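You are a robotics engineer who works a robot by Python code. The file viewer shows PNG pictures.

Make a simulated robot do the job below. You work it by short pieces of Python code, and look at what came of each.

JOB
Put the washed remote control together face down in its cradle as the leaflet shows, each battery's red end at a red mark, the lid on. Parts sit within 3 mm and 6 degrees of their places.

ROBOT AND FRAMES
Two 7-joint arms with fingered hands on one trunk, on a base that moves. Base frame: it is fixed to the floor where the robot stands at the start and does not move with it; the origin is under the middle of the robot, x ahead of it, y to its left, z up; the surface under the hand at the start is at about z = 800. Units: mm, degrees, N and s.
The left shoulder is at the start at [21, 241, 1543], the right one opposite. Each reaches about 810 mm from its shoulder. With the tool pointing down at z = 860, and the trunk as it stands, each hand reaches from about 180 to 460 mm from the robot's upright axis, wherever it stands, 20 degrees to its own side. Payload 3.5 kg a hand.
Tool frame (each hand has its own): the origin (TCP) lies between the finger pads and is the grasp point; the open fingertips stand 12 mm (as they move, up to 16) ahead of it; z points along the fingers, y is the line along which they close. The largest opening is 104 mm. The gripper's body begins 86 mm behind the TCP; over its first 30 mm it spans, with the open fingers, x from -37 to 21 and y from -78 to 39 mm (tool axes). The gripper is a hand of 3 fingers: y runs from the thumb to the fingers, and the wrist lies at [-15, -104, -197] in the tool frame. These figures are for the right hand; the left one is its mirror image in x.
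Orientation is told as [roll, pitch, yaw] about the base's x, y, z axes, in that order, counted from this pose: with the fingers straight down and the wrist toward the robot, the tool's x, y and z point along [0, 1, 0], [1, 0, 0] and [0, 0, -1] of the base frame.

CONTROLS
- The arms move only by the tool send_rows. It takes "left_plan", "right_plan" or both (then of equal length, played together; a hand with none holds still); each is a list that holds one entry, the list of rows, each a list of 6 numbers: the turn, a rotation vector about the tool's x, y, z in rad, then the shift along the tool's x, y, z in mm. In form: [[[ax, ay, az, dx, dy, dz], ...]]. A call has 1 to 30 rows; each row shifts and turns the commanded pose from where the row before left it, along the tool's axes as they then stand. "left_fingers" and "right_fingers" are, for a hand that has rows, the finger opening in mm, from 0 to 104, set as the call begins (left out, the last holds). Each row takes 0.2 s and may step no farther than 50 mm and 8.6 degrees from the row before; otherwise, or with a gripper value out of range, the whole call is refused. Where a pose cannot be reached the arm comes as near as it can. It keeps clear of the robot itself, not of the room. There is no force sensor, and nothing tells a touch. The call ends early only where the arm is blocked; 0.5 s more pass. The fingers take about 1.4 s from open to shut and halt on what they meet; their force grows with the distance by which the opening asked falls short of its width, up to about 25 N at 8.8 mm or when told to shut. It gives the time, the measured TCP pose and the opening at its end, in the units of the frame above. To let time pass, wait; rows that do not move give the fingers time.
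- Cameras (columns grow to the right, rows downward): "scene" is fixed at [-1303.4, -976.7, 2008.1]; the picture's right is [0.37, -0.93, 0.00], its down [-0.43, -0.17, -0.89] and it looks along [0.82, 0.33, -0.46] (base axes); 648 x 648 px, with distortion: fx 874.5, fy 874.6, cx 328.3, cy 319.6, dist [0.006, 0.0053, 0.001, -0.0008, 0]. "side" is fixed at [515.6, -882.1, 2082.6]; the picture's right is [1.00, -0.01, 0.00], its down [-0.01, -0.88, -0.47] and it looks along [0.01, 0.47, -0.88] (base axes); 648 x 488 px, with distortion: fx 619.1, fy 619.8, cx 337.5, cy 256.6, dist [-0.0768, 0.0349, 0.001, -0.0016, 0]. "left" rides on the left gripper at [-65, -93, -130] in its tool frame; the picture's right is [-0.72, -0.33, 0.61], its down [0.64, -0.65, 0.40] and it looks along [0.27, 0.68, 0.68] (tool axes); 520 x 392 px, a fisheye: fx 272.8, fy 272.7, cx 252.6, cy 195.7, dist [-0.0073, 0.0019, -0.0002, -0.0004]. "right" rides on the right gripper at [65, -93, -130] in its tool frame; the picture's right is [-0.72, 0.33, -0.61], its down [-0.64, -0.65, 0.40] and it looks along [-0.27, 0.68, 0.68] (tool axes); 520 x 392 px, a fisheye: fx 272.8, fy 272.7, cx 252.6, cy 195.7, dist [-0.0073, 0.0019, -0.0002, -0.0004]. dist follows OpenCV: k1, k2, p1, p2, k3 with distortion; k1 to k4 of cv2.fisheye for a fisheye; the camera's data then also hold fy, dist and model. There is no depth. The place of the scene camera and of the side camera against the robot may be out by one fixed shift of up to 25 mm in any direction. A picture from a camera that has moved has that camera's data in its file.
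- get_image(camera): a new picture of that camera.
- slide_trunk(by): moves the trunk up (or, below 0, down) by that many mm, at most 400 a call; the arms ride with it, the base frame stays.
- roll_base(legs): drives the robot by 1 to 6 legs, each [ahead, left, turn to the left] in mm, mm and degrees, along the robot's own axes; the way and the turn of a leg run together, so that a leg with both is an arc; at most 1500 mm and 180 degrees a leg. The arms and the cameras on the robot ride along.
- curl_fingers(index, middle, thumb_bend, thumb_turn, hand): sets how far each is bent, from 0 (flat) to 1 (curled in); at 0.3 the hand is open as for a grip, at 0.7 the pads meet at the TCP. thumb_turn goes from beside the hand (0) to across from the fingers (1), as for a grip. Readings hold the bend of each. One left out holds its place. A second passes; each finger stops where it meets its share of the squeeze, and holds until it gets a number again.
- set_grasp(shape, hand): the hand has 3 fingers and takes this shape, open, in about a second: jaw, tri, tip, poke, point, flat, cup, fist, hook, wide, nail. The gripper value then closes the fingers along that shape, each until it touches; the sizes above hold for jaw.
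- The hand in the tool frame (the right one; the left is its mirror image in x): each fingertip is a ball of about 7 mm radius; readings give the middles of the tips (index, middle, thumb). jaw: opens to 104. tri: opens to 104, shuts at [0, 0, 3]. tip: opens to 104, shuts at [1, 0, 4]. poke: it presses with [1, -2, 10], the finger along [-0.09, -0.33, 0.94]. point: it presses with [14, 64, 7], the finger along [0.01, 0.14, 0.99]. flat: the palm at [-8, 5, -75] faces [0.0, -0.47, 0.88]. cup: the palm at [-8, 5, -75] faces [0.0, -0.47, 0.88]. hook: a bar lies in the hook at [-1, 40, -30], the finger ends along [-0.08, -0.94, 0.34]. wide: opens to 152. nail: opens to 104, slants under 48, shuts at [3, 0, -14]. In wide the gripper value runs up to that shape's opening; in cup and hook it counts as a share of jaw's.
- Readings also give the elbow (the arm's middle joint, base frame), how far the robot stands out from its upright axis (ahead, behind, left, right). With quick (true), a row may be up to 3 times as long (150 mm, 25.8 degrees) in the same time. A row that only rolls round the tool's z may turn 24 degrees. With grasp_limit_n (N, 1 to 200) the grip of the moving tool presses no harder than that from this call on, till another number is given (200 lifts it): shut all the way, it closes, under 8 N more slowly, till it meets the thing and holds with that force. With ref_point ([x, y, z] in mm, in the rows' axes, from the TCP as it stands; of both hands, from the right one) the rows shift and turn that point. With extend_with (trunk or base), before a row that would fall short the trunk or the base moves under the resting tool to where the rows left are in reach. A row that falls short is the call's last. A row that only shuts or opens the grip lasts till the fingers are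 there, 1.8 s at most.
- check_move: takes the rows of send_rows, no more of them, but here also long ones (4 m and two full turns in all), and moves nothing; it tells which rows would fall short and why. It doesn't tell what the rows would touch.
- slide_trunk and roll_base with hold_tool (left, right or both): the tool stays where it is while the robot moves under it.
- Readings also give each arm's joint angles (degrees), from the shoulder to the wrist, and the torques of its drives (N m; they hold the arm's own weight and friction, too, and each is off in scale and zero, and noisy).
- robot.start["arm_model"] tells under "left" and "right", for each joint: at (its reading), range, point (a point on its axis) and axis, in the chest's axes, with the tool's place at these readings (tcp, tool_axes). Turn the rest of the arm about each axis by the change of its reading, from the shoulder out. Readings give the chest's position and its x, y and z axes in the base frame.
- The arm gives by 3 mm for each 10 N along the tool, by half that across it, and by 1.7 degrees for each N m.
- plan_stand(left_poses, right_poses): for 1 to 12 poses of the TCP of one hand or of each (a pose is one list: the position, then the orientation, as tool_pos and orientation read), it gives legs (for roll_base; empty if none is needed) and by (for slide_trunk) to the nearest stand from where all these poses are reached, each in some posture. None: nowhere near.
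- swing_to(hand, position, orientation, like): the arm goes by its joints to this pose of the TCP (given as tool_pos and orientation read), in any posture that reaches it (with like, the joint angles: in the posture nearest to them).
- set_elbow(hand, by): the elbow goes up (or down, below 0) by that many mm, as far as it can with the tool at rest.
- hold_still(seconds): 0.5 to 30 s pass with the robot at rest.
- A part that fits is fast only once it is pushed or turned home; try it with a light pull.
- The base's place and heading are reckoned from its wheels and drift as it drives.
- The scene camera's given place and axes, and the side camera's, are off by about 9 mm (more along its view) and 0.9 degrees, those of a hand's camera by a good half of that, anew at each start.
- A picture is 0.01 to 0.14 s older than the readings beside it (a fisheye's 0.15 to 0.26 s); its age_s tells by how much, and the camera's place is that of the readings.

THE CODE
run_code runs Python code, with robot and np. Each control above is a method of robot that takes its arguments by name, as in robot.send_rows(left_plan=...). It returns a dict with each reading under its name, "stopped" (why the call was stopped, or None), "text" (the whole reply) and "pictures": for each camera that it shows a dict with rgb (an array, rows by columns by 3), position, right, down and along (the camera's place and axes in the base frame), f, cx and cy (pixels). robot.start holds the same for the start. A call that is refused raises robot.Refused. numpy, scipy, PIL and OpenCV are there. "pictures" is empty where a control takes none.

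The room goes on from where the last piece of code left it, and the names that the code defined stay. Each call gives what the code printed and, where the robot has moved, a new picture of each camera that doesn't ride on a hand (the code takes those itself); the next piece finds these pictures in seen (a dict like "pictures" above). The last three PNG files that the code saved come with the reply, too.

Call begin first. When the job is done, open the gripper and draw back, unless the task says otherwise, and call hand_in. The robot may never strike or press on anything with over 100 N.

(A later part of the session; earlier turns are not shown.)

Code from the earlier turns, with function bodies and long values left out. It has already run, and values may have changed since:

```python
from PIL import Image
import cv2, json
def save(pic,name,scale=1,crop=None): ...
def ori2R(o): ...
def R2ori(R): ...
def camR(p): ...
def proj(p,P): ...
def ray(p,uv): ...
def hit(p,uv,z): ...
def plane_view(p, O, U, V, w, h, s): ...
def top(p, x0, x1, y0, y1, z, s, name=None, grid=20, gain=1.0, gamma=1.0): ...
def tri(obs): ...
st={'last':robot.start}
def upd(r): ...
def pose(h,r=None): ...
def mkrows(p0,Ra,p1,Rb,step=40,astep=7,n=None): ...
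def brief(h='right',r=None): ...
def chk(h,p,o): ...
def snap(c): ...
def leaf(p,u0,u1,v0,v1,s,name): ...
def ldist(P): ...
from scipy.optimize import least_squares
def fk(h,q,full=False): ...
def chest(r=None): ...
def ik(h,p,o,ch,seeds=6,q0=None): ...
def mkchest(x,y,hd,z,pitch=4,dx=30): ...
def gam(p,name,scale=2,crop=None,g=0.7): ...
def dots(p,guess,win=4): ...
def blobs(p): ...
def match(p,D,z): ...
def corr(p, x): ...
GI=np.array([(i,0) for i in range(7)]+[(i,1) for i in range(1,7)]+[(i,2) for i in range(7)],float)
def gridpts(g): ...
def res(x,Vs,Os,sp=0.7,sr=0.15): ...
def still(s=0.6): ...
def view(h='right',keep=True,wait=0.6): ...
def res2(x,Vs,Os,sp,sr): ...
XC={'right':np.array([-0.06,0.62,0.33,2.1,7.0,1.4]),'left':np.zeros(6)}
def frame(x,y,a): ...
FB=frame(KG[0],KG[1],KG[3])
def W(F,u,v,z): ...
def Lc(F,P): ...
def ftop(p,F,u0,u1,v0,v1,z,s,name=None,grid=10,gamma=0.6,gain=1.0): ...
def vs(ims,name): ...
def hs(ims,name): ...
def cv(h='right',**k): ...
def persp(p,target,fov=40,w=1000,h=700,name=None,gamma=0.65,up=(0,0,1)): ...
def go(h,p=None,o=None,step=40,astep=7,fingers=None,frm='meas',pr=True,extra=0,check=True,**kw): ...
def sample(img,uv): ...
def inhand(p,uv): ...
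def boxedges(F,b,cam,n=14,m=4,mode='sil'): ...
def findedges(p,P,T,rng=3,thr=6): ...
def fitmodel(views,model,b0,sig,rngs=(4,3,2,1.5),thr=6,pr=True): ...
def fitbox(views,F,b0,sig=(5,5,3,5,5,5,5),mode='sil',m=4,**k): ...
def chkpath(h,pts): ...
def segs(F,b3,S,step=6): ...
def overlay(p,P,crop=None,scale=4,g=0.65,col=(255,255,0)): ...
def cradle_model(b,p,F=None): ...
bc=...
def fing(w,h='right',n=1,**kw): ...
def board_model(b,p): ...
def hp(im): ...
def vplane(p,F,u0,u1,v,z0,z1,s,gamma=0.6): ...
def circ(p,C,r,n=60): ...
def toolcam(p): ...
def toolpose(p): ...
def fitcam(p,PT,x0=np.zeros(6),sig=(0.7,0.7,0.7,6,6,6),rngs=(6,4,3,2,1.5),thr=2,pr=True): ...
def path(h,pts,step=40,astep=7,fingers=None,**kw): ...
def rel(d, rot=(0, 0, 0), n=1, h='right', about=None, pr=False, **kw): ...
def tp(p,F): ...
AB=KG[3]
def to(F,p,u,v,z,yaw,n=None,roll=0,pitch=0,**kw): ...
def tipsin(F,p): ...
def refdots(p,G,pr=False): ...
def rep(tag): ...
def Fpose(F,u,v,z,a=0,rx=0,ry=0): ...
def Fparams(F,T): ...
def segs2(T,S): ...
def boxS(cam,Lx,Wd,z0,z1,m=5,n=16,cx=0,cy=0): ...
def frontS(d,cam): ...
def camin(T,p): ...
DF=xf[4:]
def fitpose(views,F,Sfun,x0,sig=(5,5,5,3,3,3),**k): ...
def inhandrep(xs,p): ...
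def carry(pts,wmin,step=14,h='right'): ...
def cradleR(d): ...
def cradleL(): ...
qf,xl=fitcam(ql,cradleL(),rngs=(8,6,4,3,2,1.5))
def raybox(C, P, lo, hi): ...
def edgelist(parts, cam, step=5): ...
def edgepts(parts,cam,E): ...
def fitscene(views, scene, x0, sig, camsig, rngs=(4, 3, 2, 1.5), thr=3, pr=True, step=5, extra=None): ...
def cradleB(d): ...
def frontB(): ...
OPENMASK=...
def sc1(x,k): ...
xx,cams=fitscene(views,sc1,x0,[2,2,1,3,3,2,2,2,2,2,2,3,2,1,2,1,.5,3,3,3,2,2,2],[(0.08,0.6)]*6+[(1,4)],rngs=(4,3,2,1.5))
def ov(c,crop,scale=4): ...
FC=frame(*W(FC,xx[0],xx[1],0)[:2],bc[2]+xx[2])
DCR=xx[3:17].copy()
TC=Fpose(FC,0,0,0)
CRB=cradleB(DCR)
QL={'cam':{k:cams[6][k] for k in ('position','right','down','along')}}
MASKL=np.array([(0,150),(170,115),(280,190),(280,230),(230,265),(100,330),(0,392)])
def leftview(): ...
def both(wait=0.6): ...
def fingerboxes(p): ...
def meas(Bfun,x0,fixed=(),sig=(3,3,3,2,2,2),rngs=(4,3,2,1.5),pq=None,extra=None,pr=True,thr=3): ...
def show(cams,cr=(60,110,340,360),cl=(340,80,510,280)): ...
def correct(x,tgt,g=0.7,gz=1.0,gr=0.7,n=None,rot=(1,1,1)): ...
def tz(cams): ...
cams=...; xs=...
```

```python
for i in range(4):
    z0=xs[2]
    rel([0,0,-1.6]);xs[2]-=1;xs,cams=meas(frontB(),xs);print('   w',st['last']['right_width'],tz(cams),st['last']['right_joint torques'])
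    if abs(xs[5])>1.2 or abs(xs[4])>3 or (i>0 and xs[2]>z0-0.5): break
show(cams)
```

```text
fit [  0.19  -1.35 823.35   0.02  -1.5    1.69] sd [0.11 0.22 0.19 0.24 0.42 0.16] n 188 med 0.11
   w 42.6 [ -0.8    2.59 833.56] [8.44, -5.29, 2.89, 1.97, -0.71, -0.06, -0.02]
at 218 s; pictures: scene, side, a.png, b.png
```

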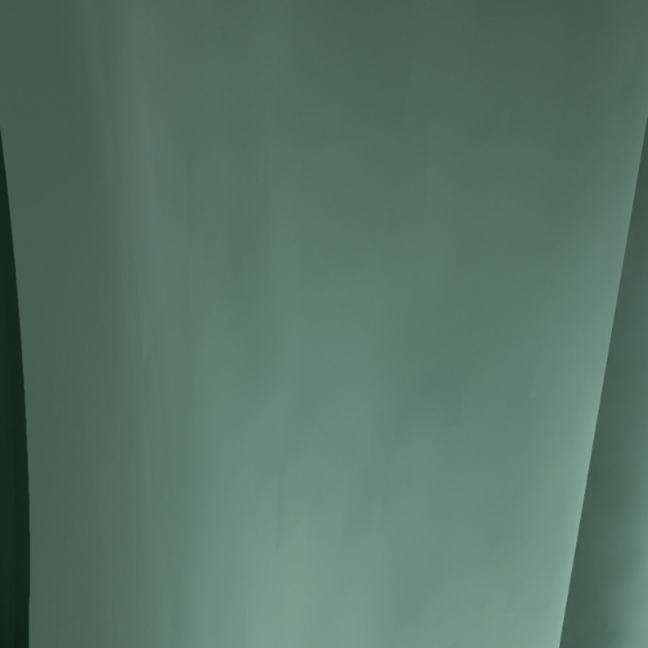

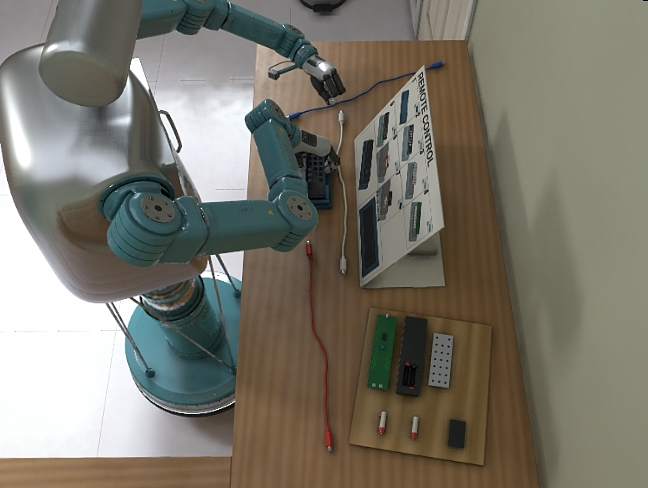

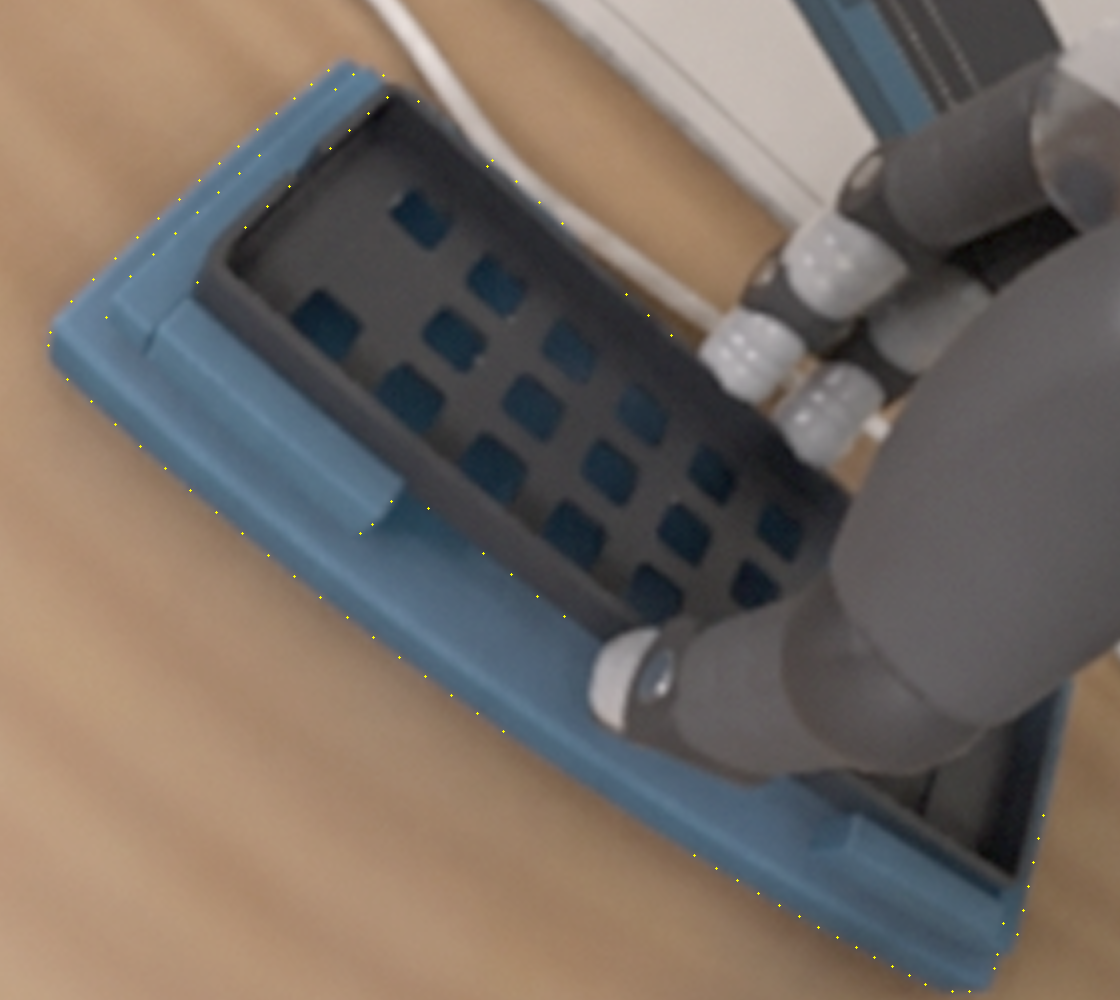

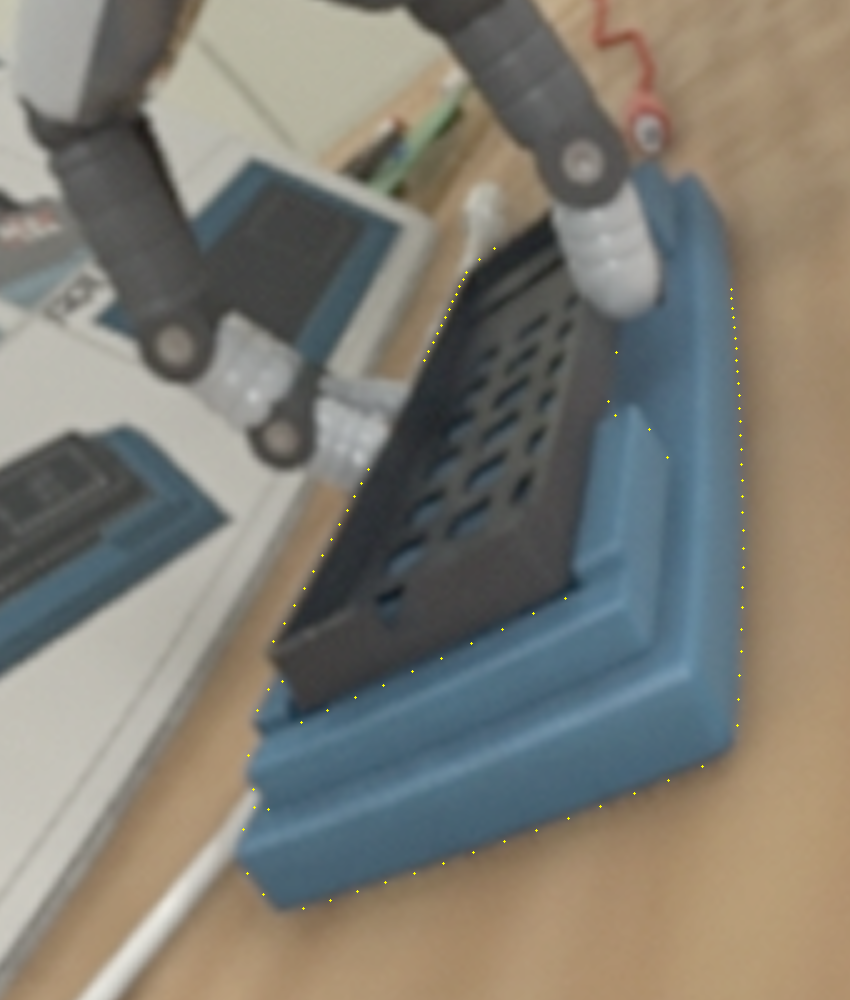

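```python
rel(FC[1]*1.0);xs,cams=meas(frontB(),[1,-0.3,822.5,0,0,1]);print('   w',st['last']['right_width'],tz(cams),st['last']['right_joint torques'])
show(cams)
```

```text
fit [ -0.37  -0.9  823.23   0.85  -1.7    0.56] sd [0.11 0.19 0.19 0.2  0.37 0.15] n 214 med 0.09
   w 42.6 [  0.2    2.88 833.55] [8.83, -6.03, 2.81, 1.78, -0.75, -0.06, 0.0]
at 219 s; pictures: scene, side, a.png, b.png
```

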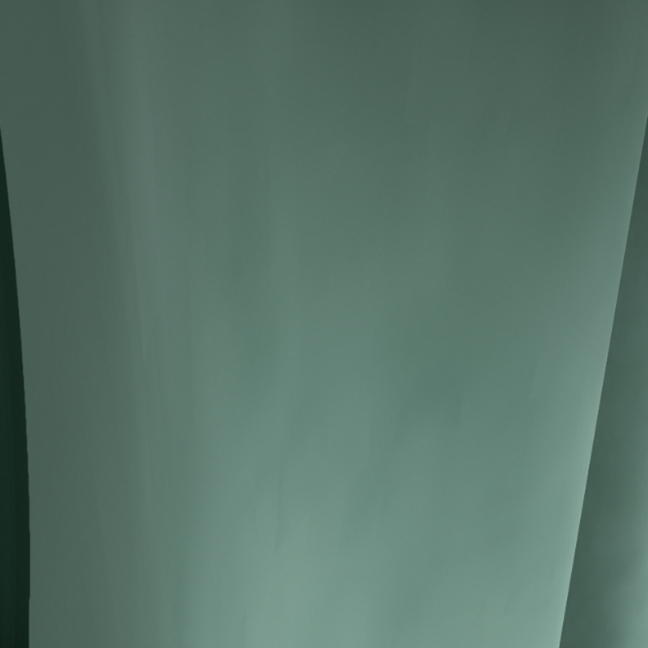

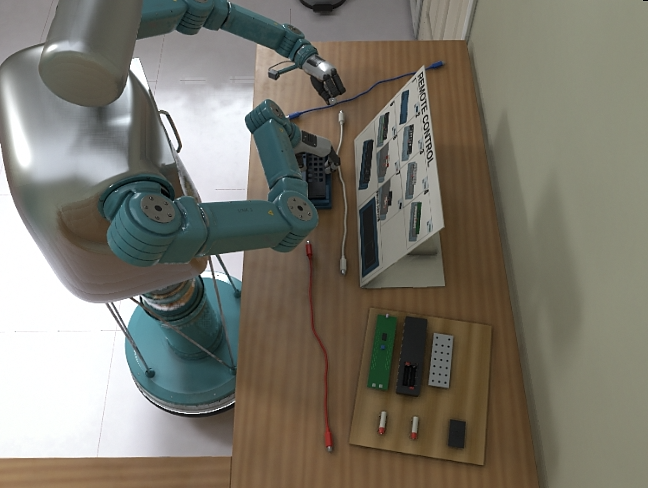

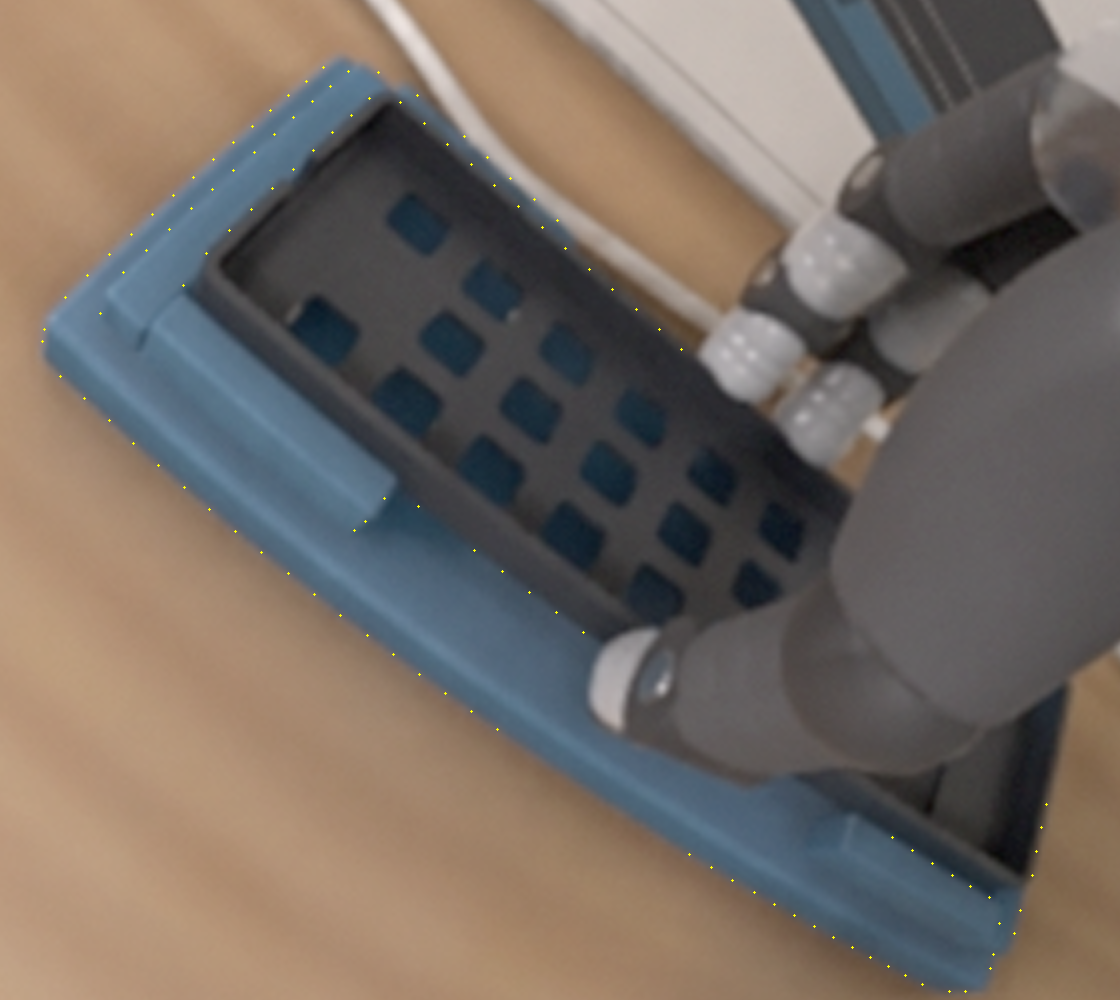

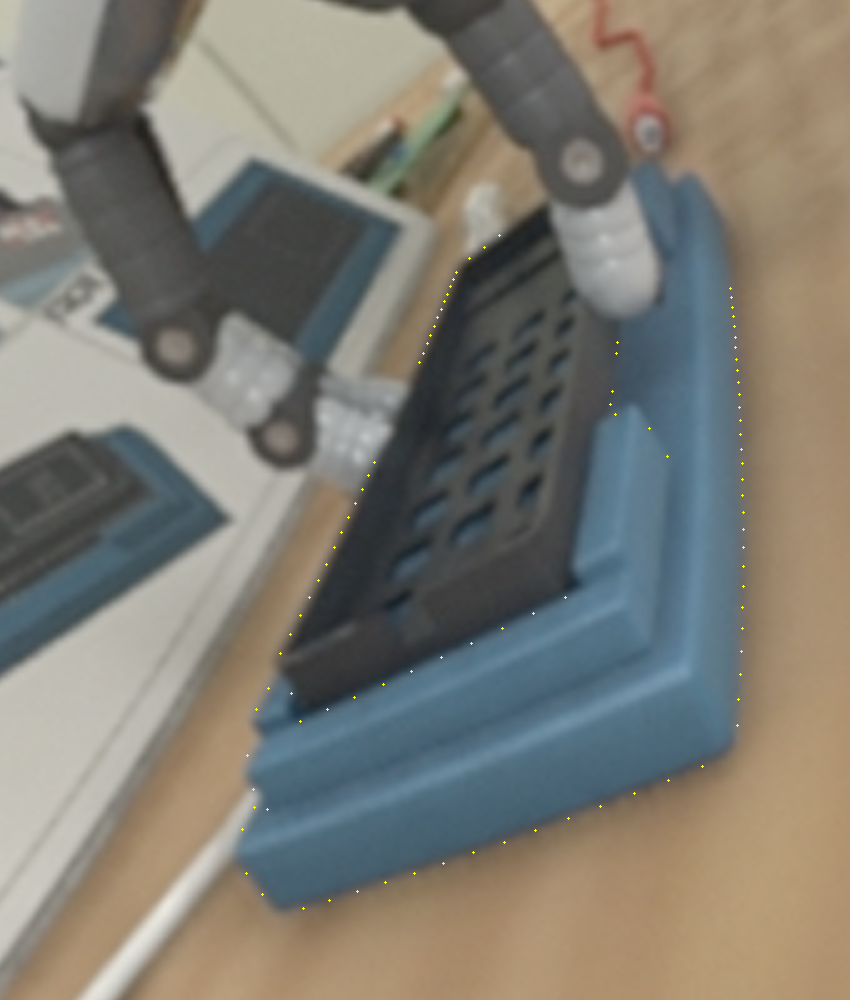

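```python
def holesX(x,k,c):
    if k!=0: return None
    T=Fpose(FC,*x[:6]);S=frontS(DF,camin(Fpose(FC,0,0,822),c))[4:];return segs2(T,S)
xs,cams=meas(frontB(),[1,0,822,0,0.5,0],extra=holesX,pq=None)
for i in range(4):
    z0=xs[2]
    rel([0,0,-1.3]);xs[2]-=1;xs,cams=meas(frontB(),xs,extra=holesX,rngs=(3,2,1.5));print('   w',st['last']['right_width'],tz(cams),st['last']['right_joint torques'])
    if abs(xs[5])>1.2 or abs(xs[4])>3 or (i>0 and xs[2]>z0-0.4): break
show(cams)
```

```text
fit [ -0.52   0.   822.64   0.28  -0.7    0.14] sd [0.09 0.17 0.18 0.16 0.38 0.13] n 257 med 0.13
fit [ -0.57  -0.37 821.86   0.07  -1.47   0.53] sd [0.08 0.17 0.18 0.17 0.39 0.13] n 246 med 0.12
   w 42.6 [  0.07   2.99 832.21] [8.84, -5.62, 2.93, 1.87, -0.77, -0.04, 0.02]
fit [ -0.16   0.46 820.26   0.68   0.66   1.03] sd [0.1  0.19 0.19 0.18 0.36 0.14] n 275 med 0.14
   w 42.6 [  0.18   2.86 831.24] [7.98, -5.25, 2.49, 1.51, -0.44, 0.06, -0.01]
fit [  0.03  -0.13 819.79   0.78   0.29   0.31] sd [0.09 0.18 0.2  0.17 0.36 0.15] n 267 med 0.16
   w 42.6 [  0.45   2.73 829.94] [8.17, -5.25, 2.53, 1.8, -0.56, 0.13, -0.01]
fit [  0.02  -0.25 820.04   0.64   0.23   0.11] sd [0.09 0.19 0.22 0.18 0.39 0.16] n 267 med 0.18
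   w 42.6 [  0.44   2.73 829.99] [7.88, -5.31, 2.63, 1.42, -0.56, 0.09, 0.05]
at 223 s; pictures: scene, side, a.png, b.png
```

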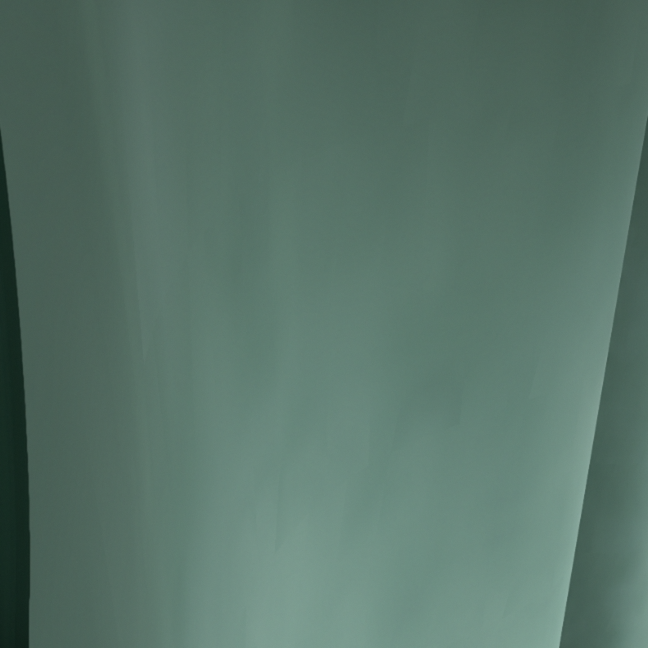

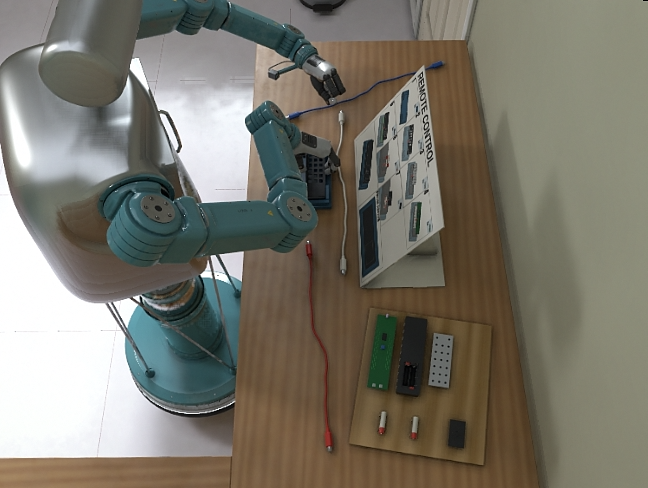

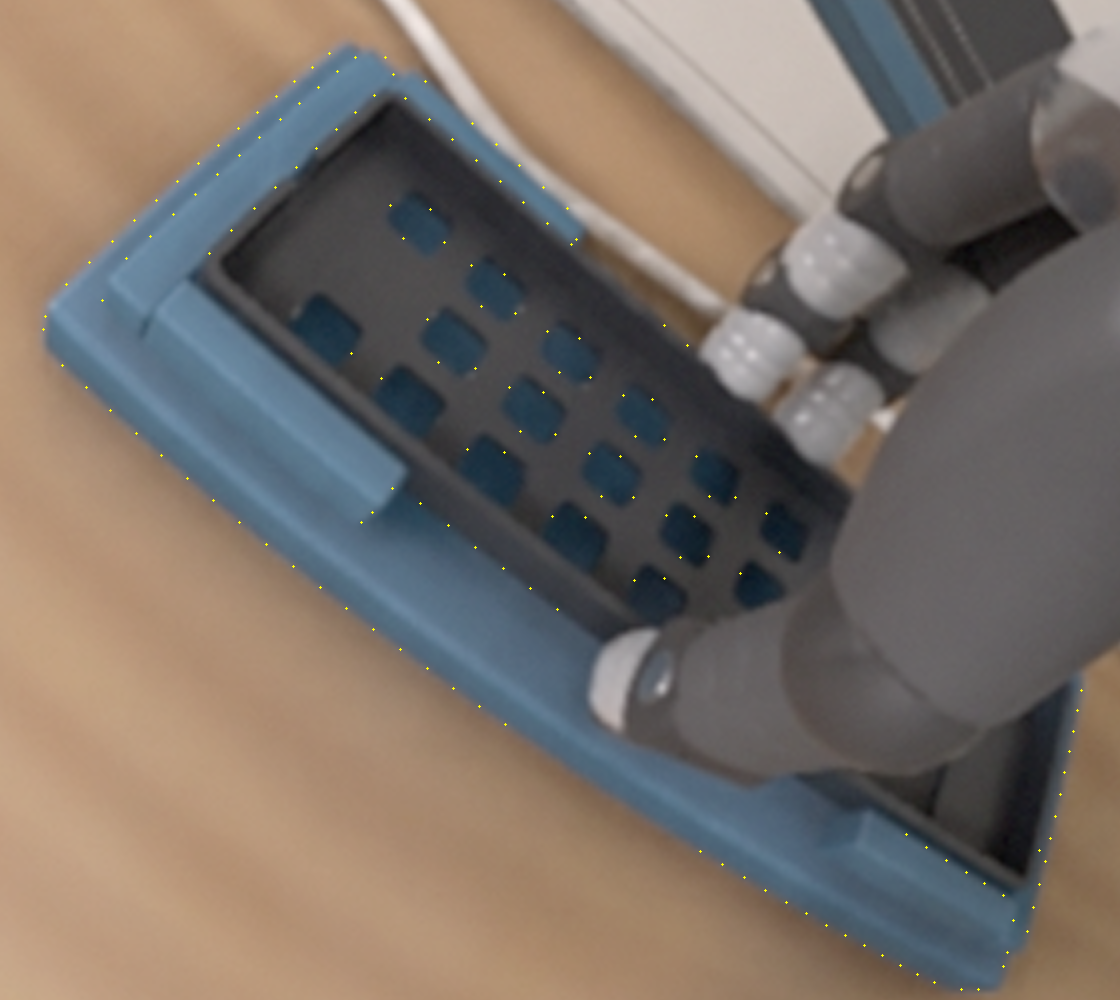

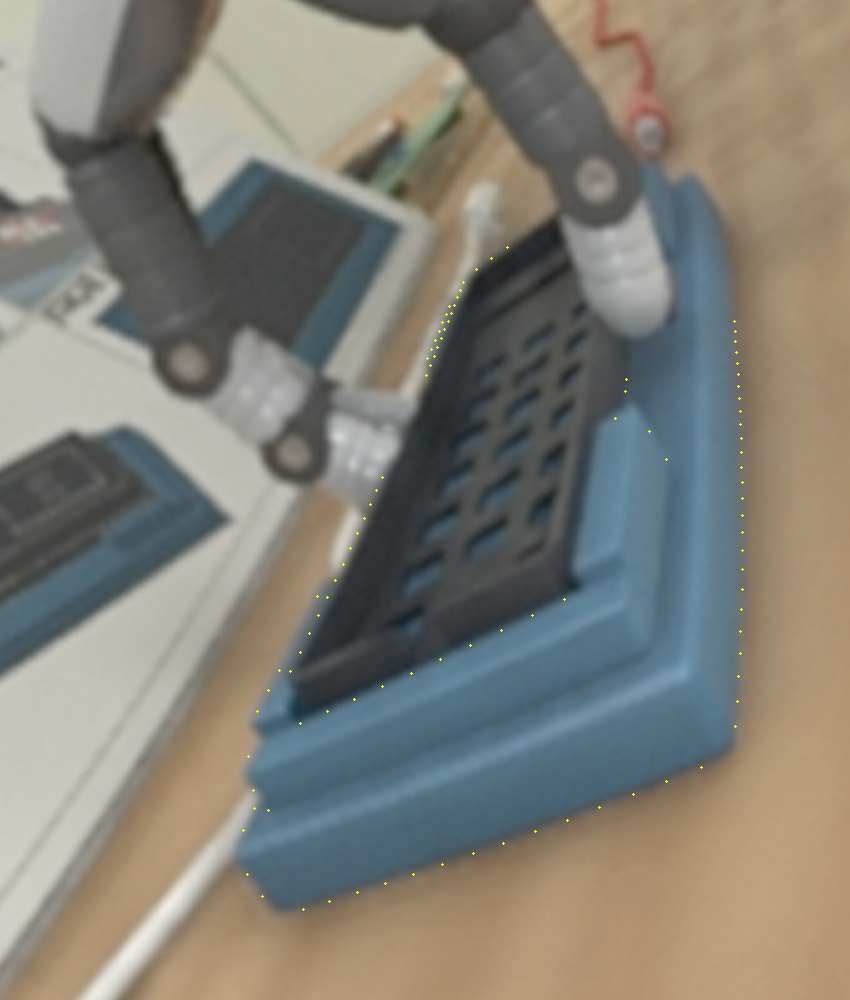

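```python
fing(62);rel([0,0,35],n=5)
VS=[]
for pp,o in [(W(FC,40,0,865),[0,0,0]),(W(FC,70,25,870),[0,18,0]),(W(FC,90,-10,860),[0,-10,0])]:
    go('right',pp,o,pr=False);v=cv(keep=False);v['mask']=OPENMASK*1;VS.append(v)
M62=np.array([(235,185),(255,160),(275,135),(320,110),(350,108),(520,140),(520,392),(440,392),(440,325),(372,250),(305,298),(250,322),(210,312),(196,295),(203,270),(240,255),(262,245),(262,222),(248,210),(235,200)])
for v in VS:v['mask']=M62
q=leftview()
def holesX2(x,k,c):
    if k==3: return None
    T=Fpose(FC,*x[:6]);S=frontS(DF,camin(Fpose(FC,0,0,820),c))[4:];return segs2(T,S)
xF,cams=fitscene(VS+[q],lambda x,k:[(TC,CRB),(Fpose(FC,*x),frontB())],[0,0,819.8,0,0,0],[1,1,1,1,1,1],[(0.08,0.7)]*3+[(0.15,0.7)],rngs=(3,2,1.5),extra=holesX2)
vs([ftop(c,FC,-105,105,-42,42,829,5.5) for c in cams[:3]],'a.png')
persp(cams[3],[462,60,825],40,1100,600,'b.png')
```

```text
fit [ -0.5    0.19 819.23  -0.04   0.53  -0.14] sd [0.08 0.06 0.09 0.06 0.17 0.09] n 822 med 0.19
at 230 s; pictures: scene, side, a.png, b.png
```

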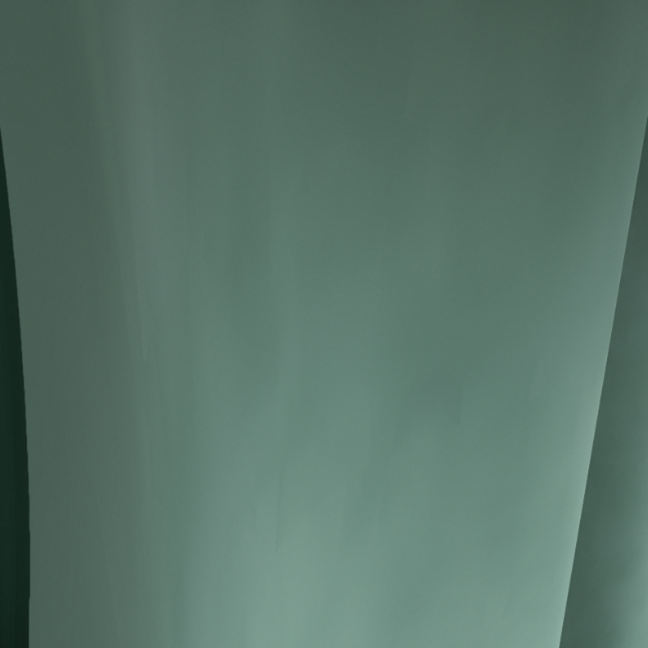

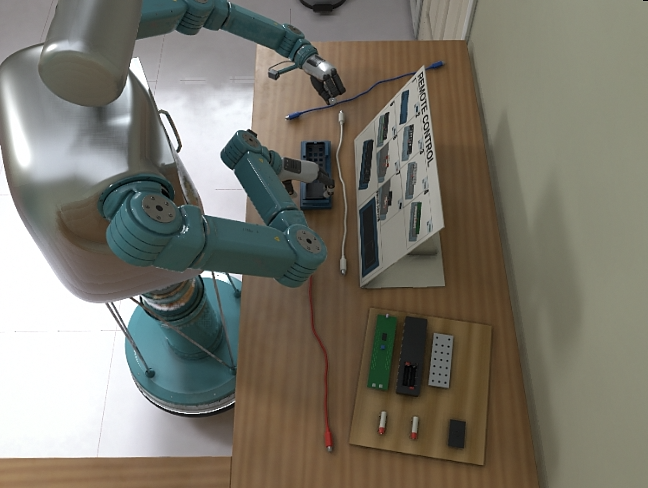

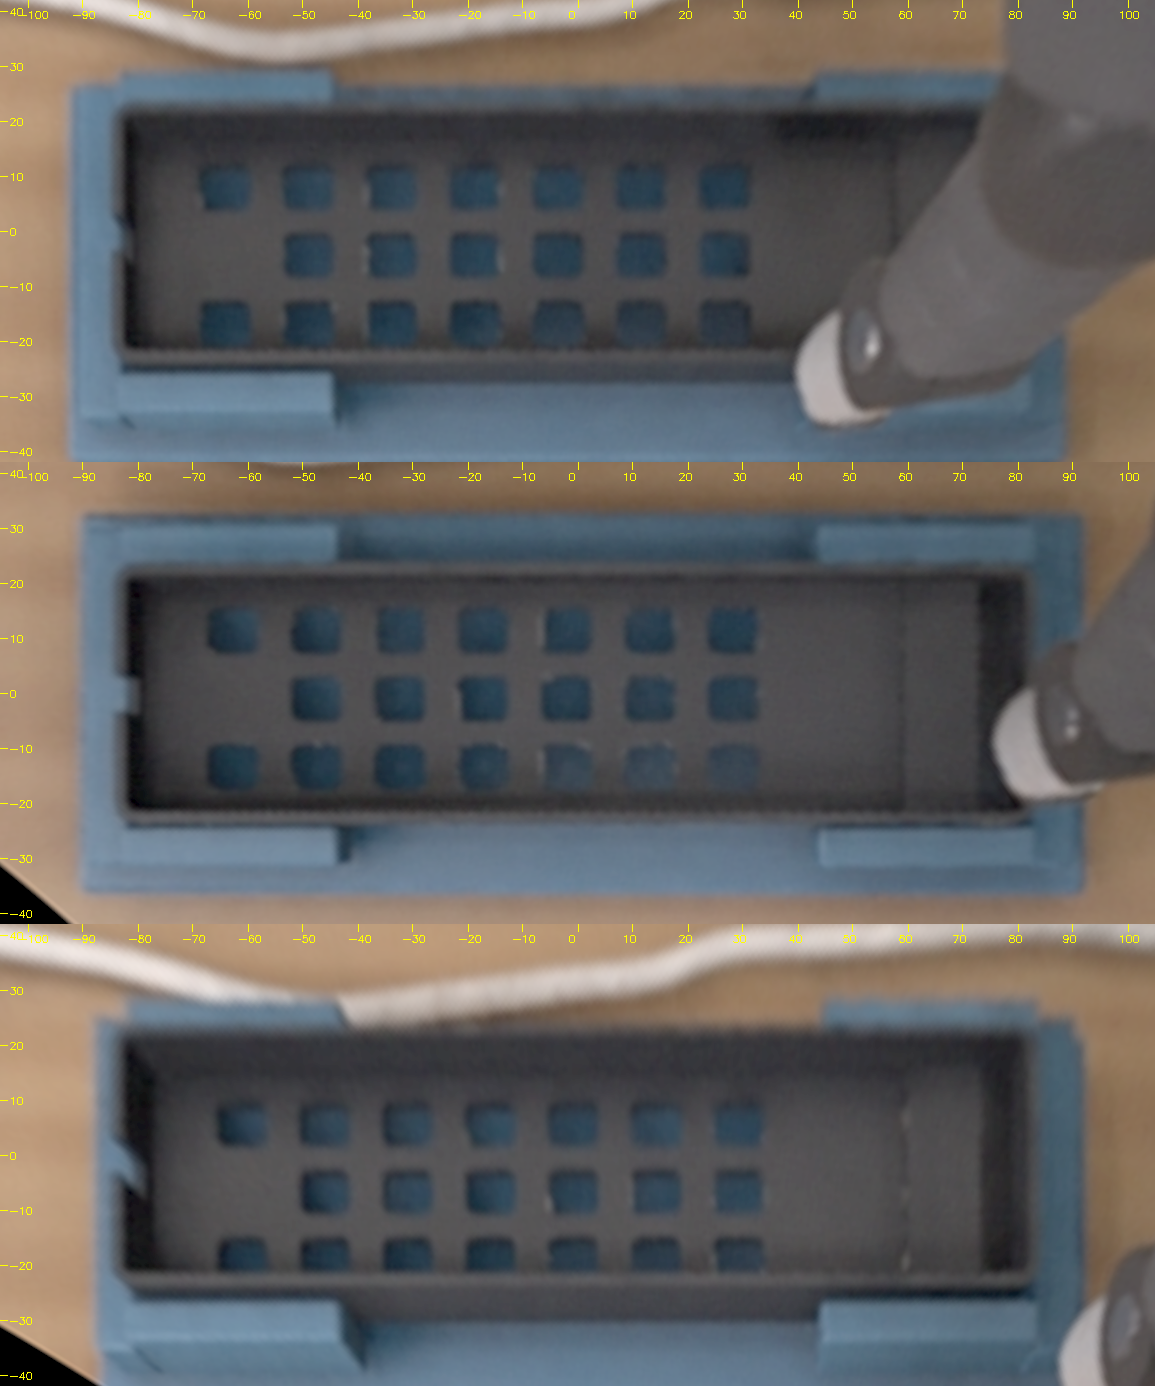

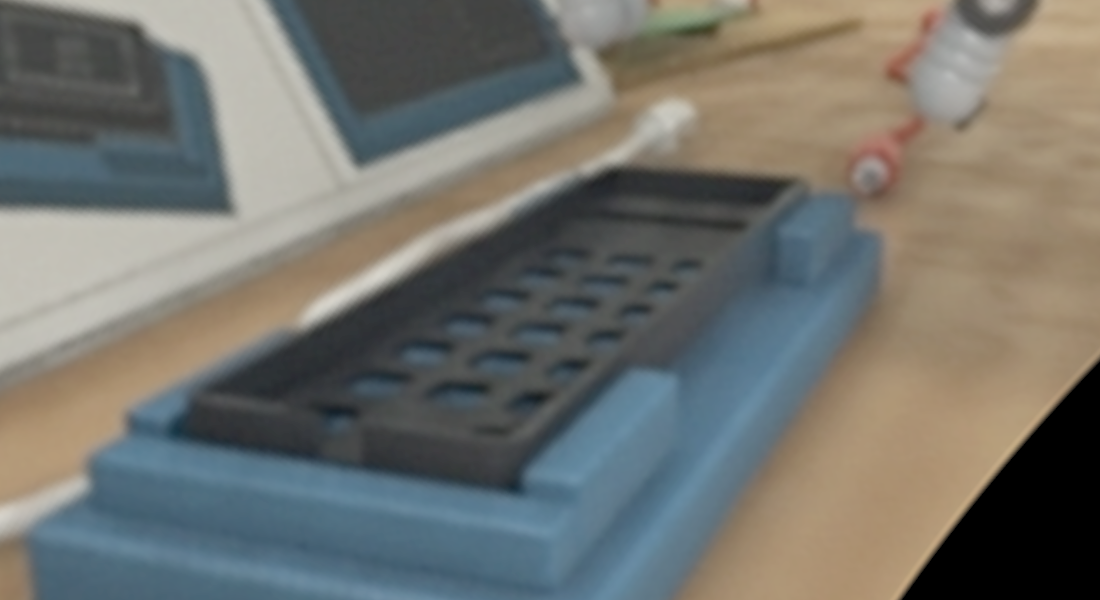

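```python
TF=Fpose(FC,xF[0],xF[1],819.35,xF[3])
def toboard(target,fingers=None,yaw=None):
    yaw=AB if yaw is None else yaw
    path('right',[([480,-100,870],[0,0,0]),([505,-250,866],[0,0,0]),([540,-420,868],[0,0,0]),(target,[0,0,yaw])],fingers=fingers,grasp_limit_n=200)
toboard(W(FB,0,12,860),66)
p=rep('hover');print(st['last']['right_width'],tipsin(FB,p))
tv=tipsin(FB,p)[2];rel(FB[1]*(0-tv[0])*0.7+FB[2]*(-28.6-tv[1])+[0,0,-20],n=4);p=rep('840');print(tipsin(FB,p))
gam(p,'a.png')
```

```text
right t 234.2 pos [741.0, -445.6, 857.5] ori [0.5, -0.3, -10.4] w 66.5 stopped None
hover [  0.82  13.61 857.28] [  0.47  -0.11 -10.4 ] | read [  0.28  13.55 858.3 ] [61.1, 69.2, -80.1, 83.8, 42.1, -45.9, 69.7]
66.5 [[ -7.87  53.7  853.93]
 [  9.72  53.93 853.29]
 [  1.06 -27.49 854.4 ]]
few dots
840 [  0.58  11.43 837.35] [  0.59  -0.09 -10.27] | read [  1.56  11.04 837.  ] [59.0, 67.7, -80.3, 81.6, 40.1, -43.7, 71.5]
[[ -8.21  51.5  834.  ]
 [  9.39  51.77 833.32]
 [  0.91 -29.67 834.48]]
at 237 s; pictures: scene, side, a.png
```

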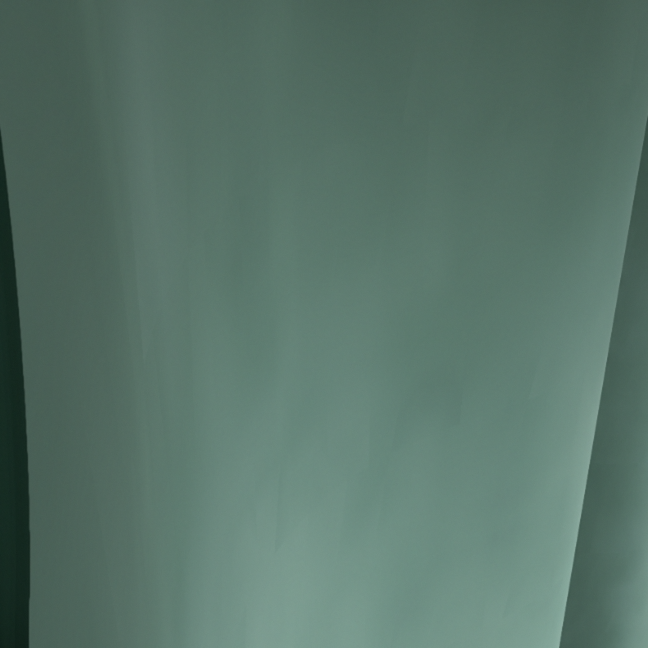

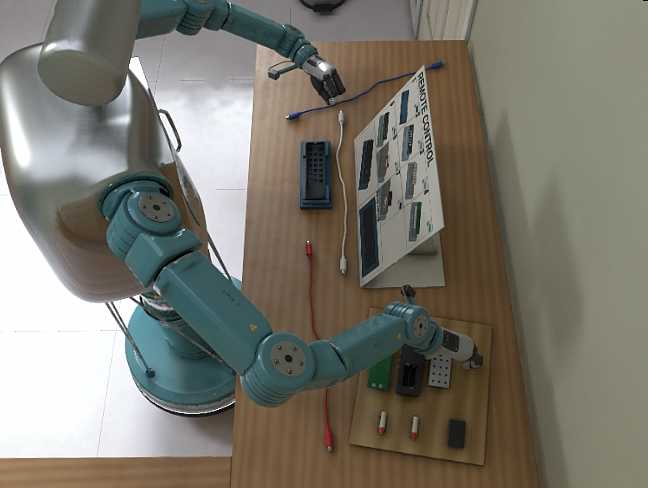

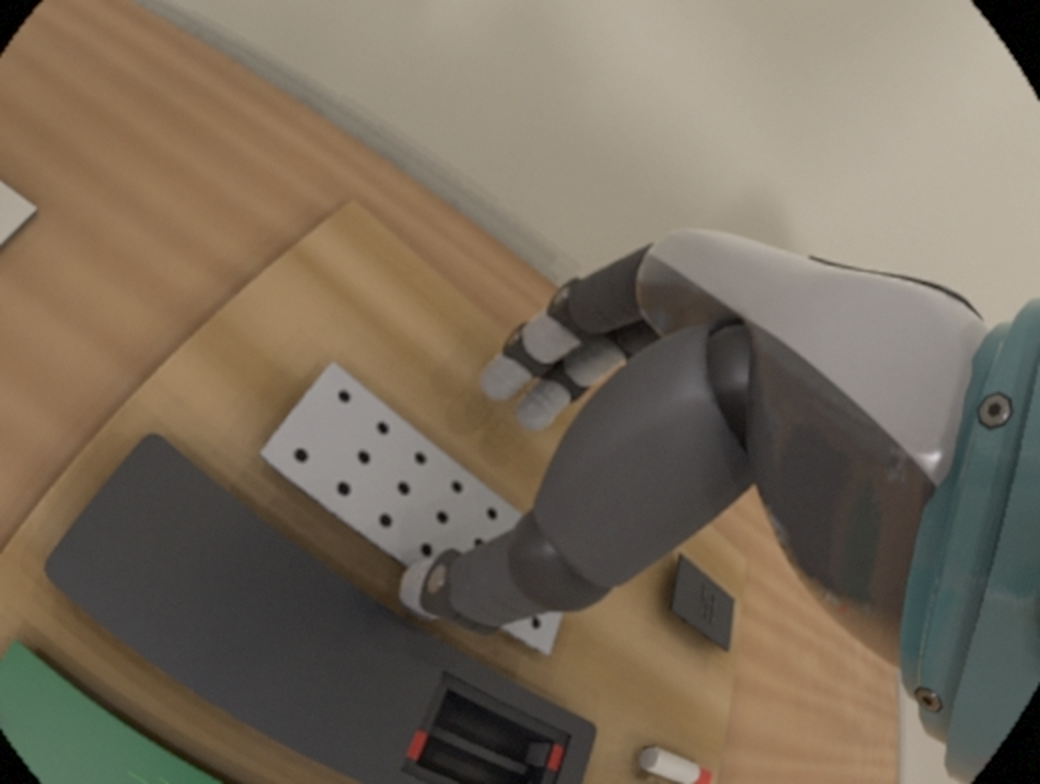

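```python
def dots(p,guess,win=4):
    g=cv2.cvtColor(np.asarray(p['rgb']).astype(np.uint8),cv2.COLOR_RGB2GRAY).astype(float)
    out=[]
    for u,v in guess:
        ok=True
        for it in range(4):
            iu,iv=int(round(u)),int(round(v))
            if not(win<=iu<g.shape[1]-win and win<=iv<g.shape[0]-win): ok=False;break
            w=g[iv-win:iv+win+1,iu-win:iu+win+1]
            bg=np.percentile(w,70); d=np.clip(bg-w-0.25*(bg-w.min()),0,None)
            if d.sum()<=0: ok=False;break
            yy,xx=np.mgrid[-win:win+1,-win:win+1]
            u=iu+(d*xx).sum()/d.sum(); v=iv+(d*yy).sum()/d.sum()
        if ok:
            rim=np.r_[w[0],w[-1],w[:,0],w[:,-1]]
            if bg<70 or bg-w.min()<35 or rim.min()<0.72*bg: ok=False
        out.append((u,v) if ok else (np.nan,np.nan))
    return np.array(out)
KD=np.c_[(GI[:,0]-3)*16,(1-GI[:,1])*13,np.zeros(20)]
def keypose(p,F,x0,sig,win=6,pr=True):
    x=np.array(x0,float);x0=x.copy()
    def Gp(x): T=Fpose(F,*x);return T[0]+KD@T[1].T
    for it in range(3):
        uv=dots(p,proj(p,Gp(x)),win);uv[inhand(p,np.nan_to_num(uv))]=np.nan
        s=least_squares(lambda y:np.r_[(y-x0)/np.array(sig),np.nan_to_num((proj(p,Gp(y))-uv)/0.15).ravel()],x,loss='soft_l1');x=s.x
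    if pr:print('keypad',x,'n',(~np.isnan(uv[:,0])).sum(),'rms',np.round(np.sqrt(np.mean(s.fun[6:]**2))*0.15,2))
    return x
def backB(): return [((-85,-24,0),(85,24,15),0.5,1)]
def pcbB(): return [((-82,-21.3,-1.2),(82,21.3,0),0.05,1)]
XB=np.array([0.15,-62,810.65,0,0,0]);XP=np.array([0.2,-125.03,818.4,0,0,0])
def boardcam(p,parts):
    x,c=fitscene([p],lambda x,k:parts+[fingerboxes(p)],[0.],[1],[(0.08,0.7)],rngs=(3,2,1.5),pr=False);return c[0]
def rep2(tag,parts):
    p=boardcam(cv(keep=False),parts);P,Rt=toolpose(p);print(tag,Lc(FB,P),R2ori(Rt),'| read',Lc(FB,p['tool'][0]),'w',st['last']['right_width'],'thumb',tipsin(FB,p)[2]);return p
RP=[(Fpose(FB,*XB),backB()),(Fpose(FB,*XP),pcbB())]
p=rep2('840',RP);xk=keypose(p,FB,[0,0,820.1,0,0,0],[5,5,.3,3,.2,.2])
tv=tipsin(FB,p)[2];rel(FB[2]*(-28.3-tv[1]+xk[1])*0.8+[0,0,827.5-tv[2]],n=3);p=rep2('thumb827.5',RP);xk=keypose(p,FB,[0,0,820.1,0,0,0],[5,5,.3,3,.2,.2])
tv=tipsin(FB,p)[2];rel(FB[2]*np.clip(-28.3-tv[1]+xk[1],-1,1)*0.7+[0,0,824.5-tv[2]],n=2);p=rep2('thumb824.5',RP);xk=keypose(p,FB,[0,0,820.1,0,0,0],[5,5,.3,3,.2,.2])
for i in range(2):
    rel(FB[2]*2.5,n=2);p=rep2('push',RP);xk[1]+=1.5;xk=keypose(p,FB,xk,[5,5,1,3,1,1])
gam(p,'a.png')
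```

```text
840 [  1.62  11.78 836.85] [  0.53  -0.12 -10.33] | read [  1.74  11.17 837.2 ] w 66.5 thumb [  1.91 -29.32 833.96]
keypad [ -0.     0.03 819.57   0.06  -0.03   0.04] n 10 rms 0.03
thumb827.5 [  0.51  13.16 830.72] [  0.43  -0.2  -10.39] | read [ -0.21  13.46 831.2 ] w 66.5 thumb [  0.76 -27.93 827.78]
keypad [  0.02  -0.06 819.74   0.07  -0.02  -0.02] n 9 rms 0.03
thumb824.5 [  0.77  12.89 827.16] [  0.42  -0.08 -10.39] | read [ -1.22  12.86 829.  ] w 66.5 thumb [  1.02 -28.2  824.3 ]
keypad [ -0.01  -0.15 819.84   0.06  -0.09   0.02] n 10 rms 0.03
push [  0.94  14.28 827.08] [  0.47  -0.07 -10.33] | read [  1.11  14.01 827.7 ] w 66.5 thumb [  1.23 -26.82 824.22]
keypad [ -0.05   0.29 819.57   0.05  -0.2    0.12] n 10 rms 0.02
push [  0.92  17.02 827.12] [  0.41  -0.12 -10.36] | read [  0.73  17.19 829.1 ] w 66.6 thumb [  1.19 -24.07 824.23]
keypad [ -0.14   2.97 819.59  -0.1   -0.09  -0.05] n 10 rms 0.02
at 243 s; pictures: scene, side, a.png
```

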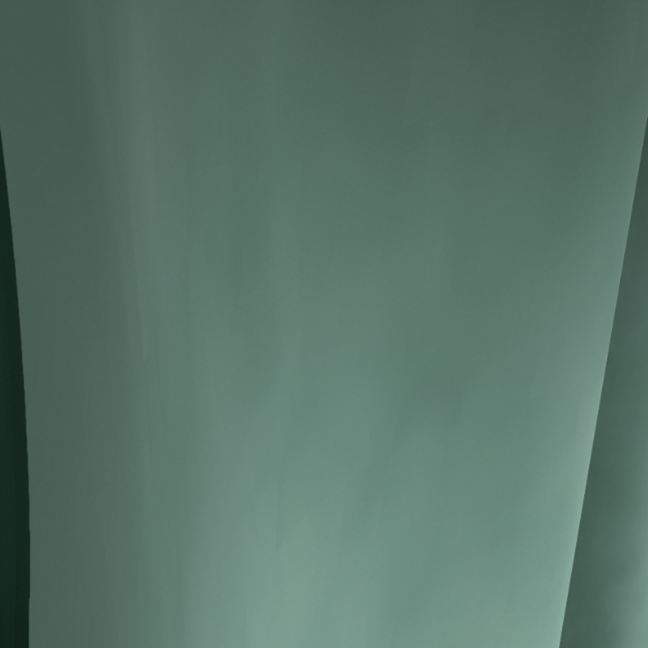

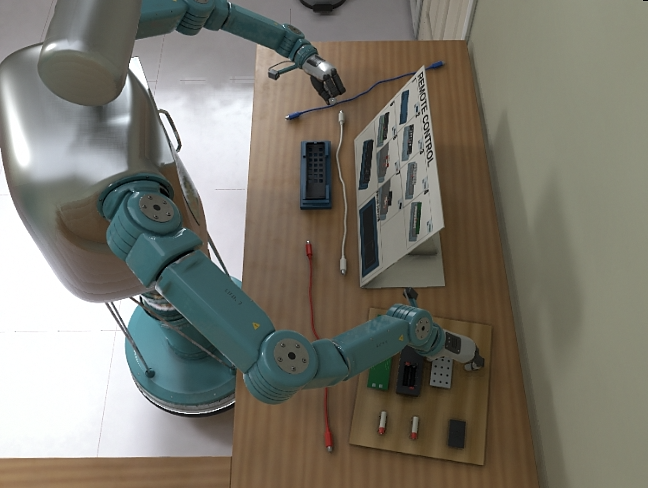

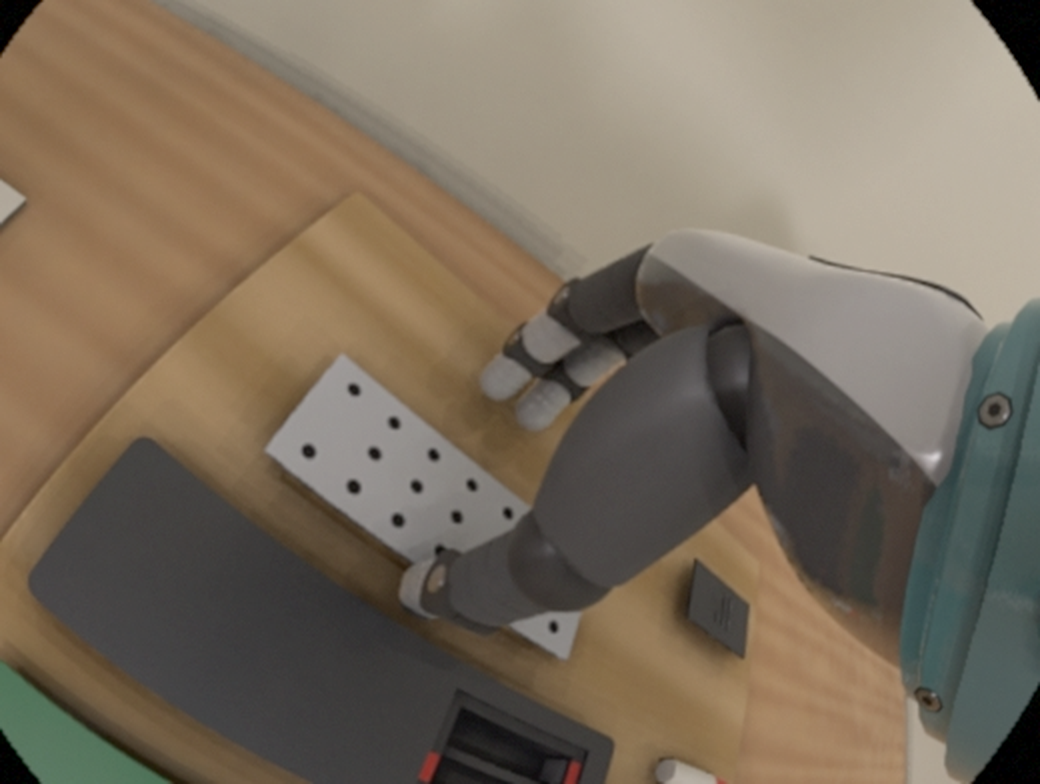

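```python
rel(FB[2]*1.7,n=2);p=rep2('push',RP);xk[1]+=1.5;xk=keypose(p,FB,xk,[5,5,1,3,1,1])
rel(FB[2]*-2.0,n=1);rel([0,0,9],n=2)
fing(49)
p=rep2('up',RP);tv=tipsin(FB,p)[2]
rel(FB[1]*(xk[0]+27-tv[0])+FB[2]*(xk[1]-30-tv[1]),n=4);p=rep2('over',RP);xk=keypose(p,FB,xk,[5,5,1,3,1,1]);print(tipsin(FB,p))
tv=tipsin(FB,p)[2];rel(FB[2]*(xk[1]-30-tv[1])*0.7+[0,0,825-tv[2]],n=3);p=rep2('825',RP);xk=keypose(p,FB,xk,[5,5,1,3,1,1]);print(tipsin(FB,p))
gam(p,'a.png')
```

```text
push [  1.36  18.4  826.98] [  0.46  -0.1  -10.34] | read [  1.22  18.4  829.3 ] w 66.6 thumb [  1.64 -22.69 824.11]
keypad [  0.09   4.42 819.32   0.15  -0.1   -0.02] n 11 rms 0.03
up [  1.03  14.24 835.29] [  0.37  -0.1  -10.41] | read [  1.21  16.77 837.5 ] w 48.2 thumb [  1.16 -18.56 832.73]
over [ 26.03   8.81 836.67] [  0.36  -0.17 -10.36] | read [ 26.56   8.95 837.2 ] w 48.2 thumb [ 26.18 -23.98 834.07]
keypad [  0.04   4.34 819.6    0.12  -0.01  -0.16] n 16 rms 0.04
[[ 17.33  39.41 832.51]
 [ 35.53  39.85 832.6 ]
 [ 26.18 -23.98 834.07]]
825 [ 27.08   8.01 828.17] [  0.48  -0.04 -10.4 ] | read [ 27.07   7.83 829.8 ] w 48.2 thumb [ 27.21 -24.79 825.65]
keypad [  0.14   4.23 819.62   0.13  -0.07   0.02] n 15 rms 0.03
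[[ 18.4   38.6  823.97]
 [ 36.6   39.03 824.01]
 [ 27.21 -24.79 825.65]]
at 250 s; pictures: scene, side, a.png
```

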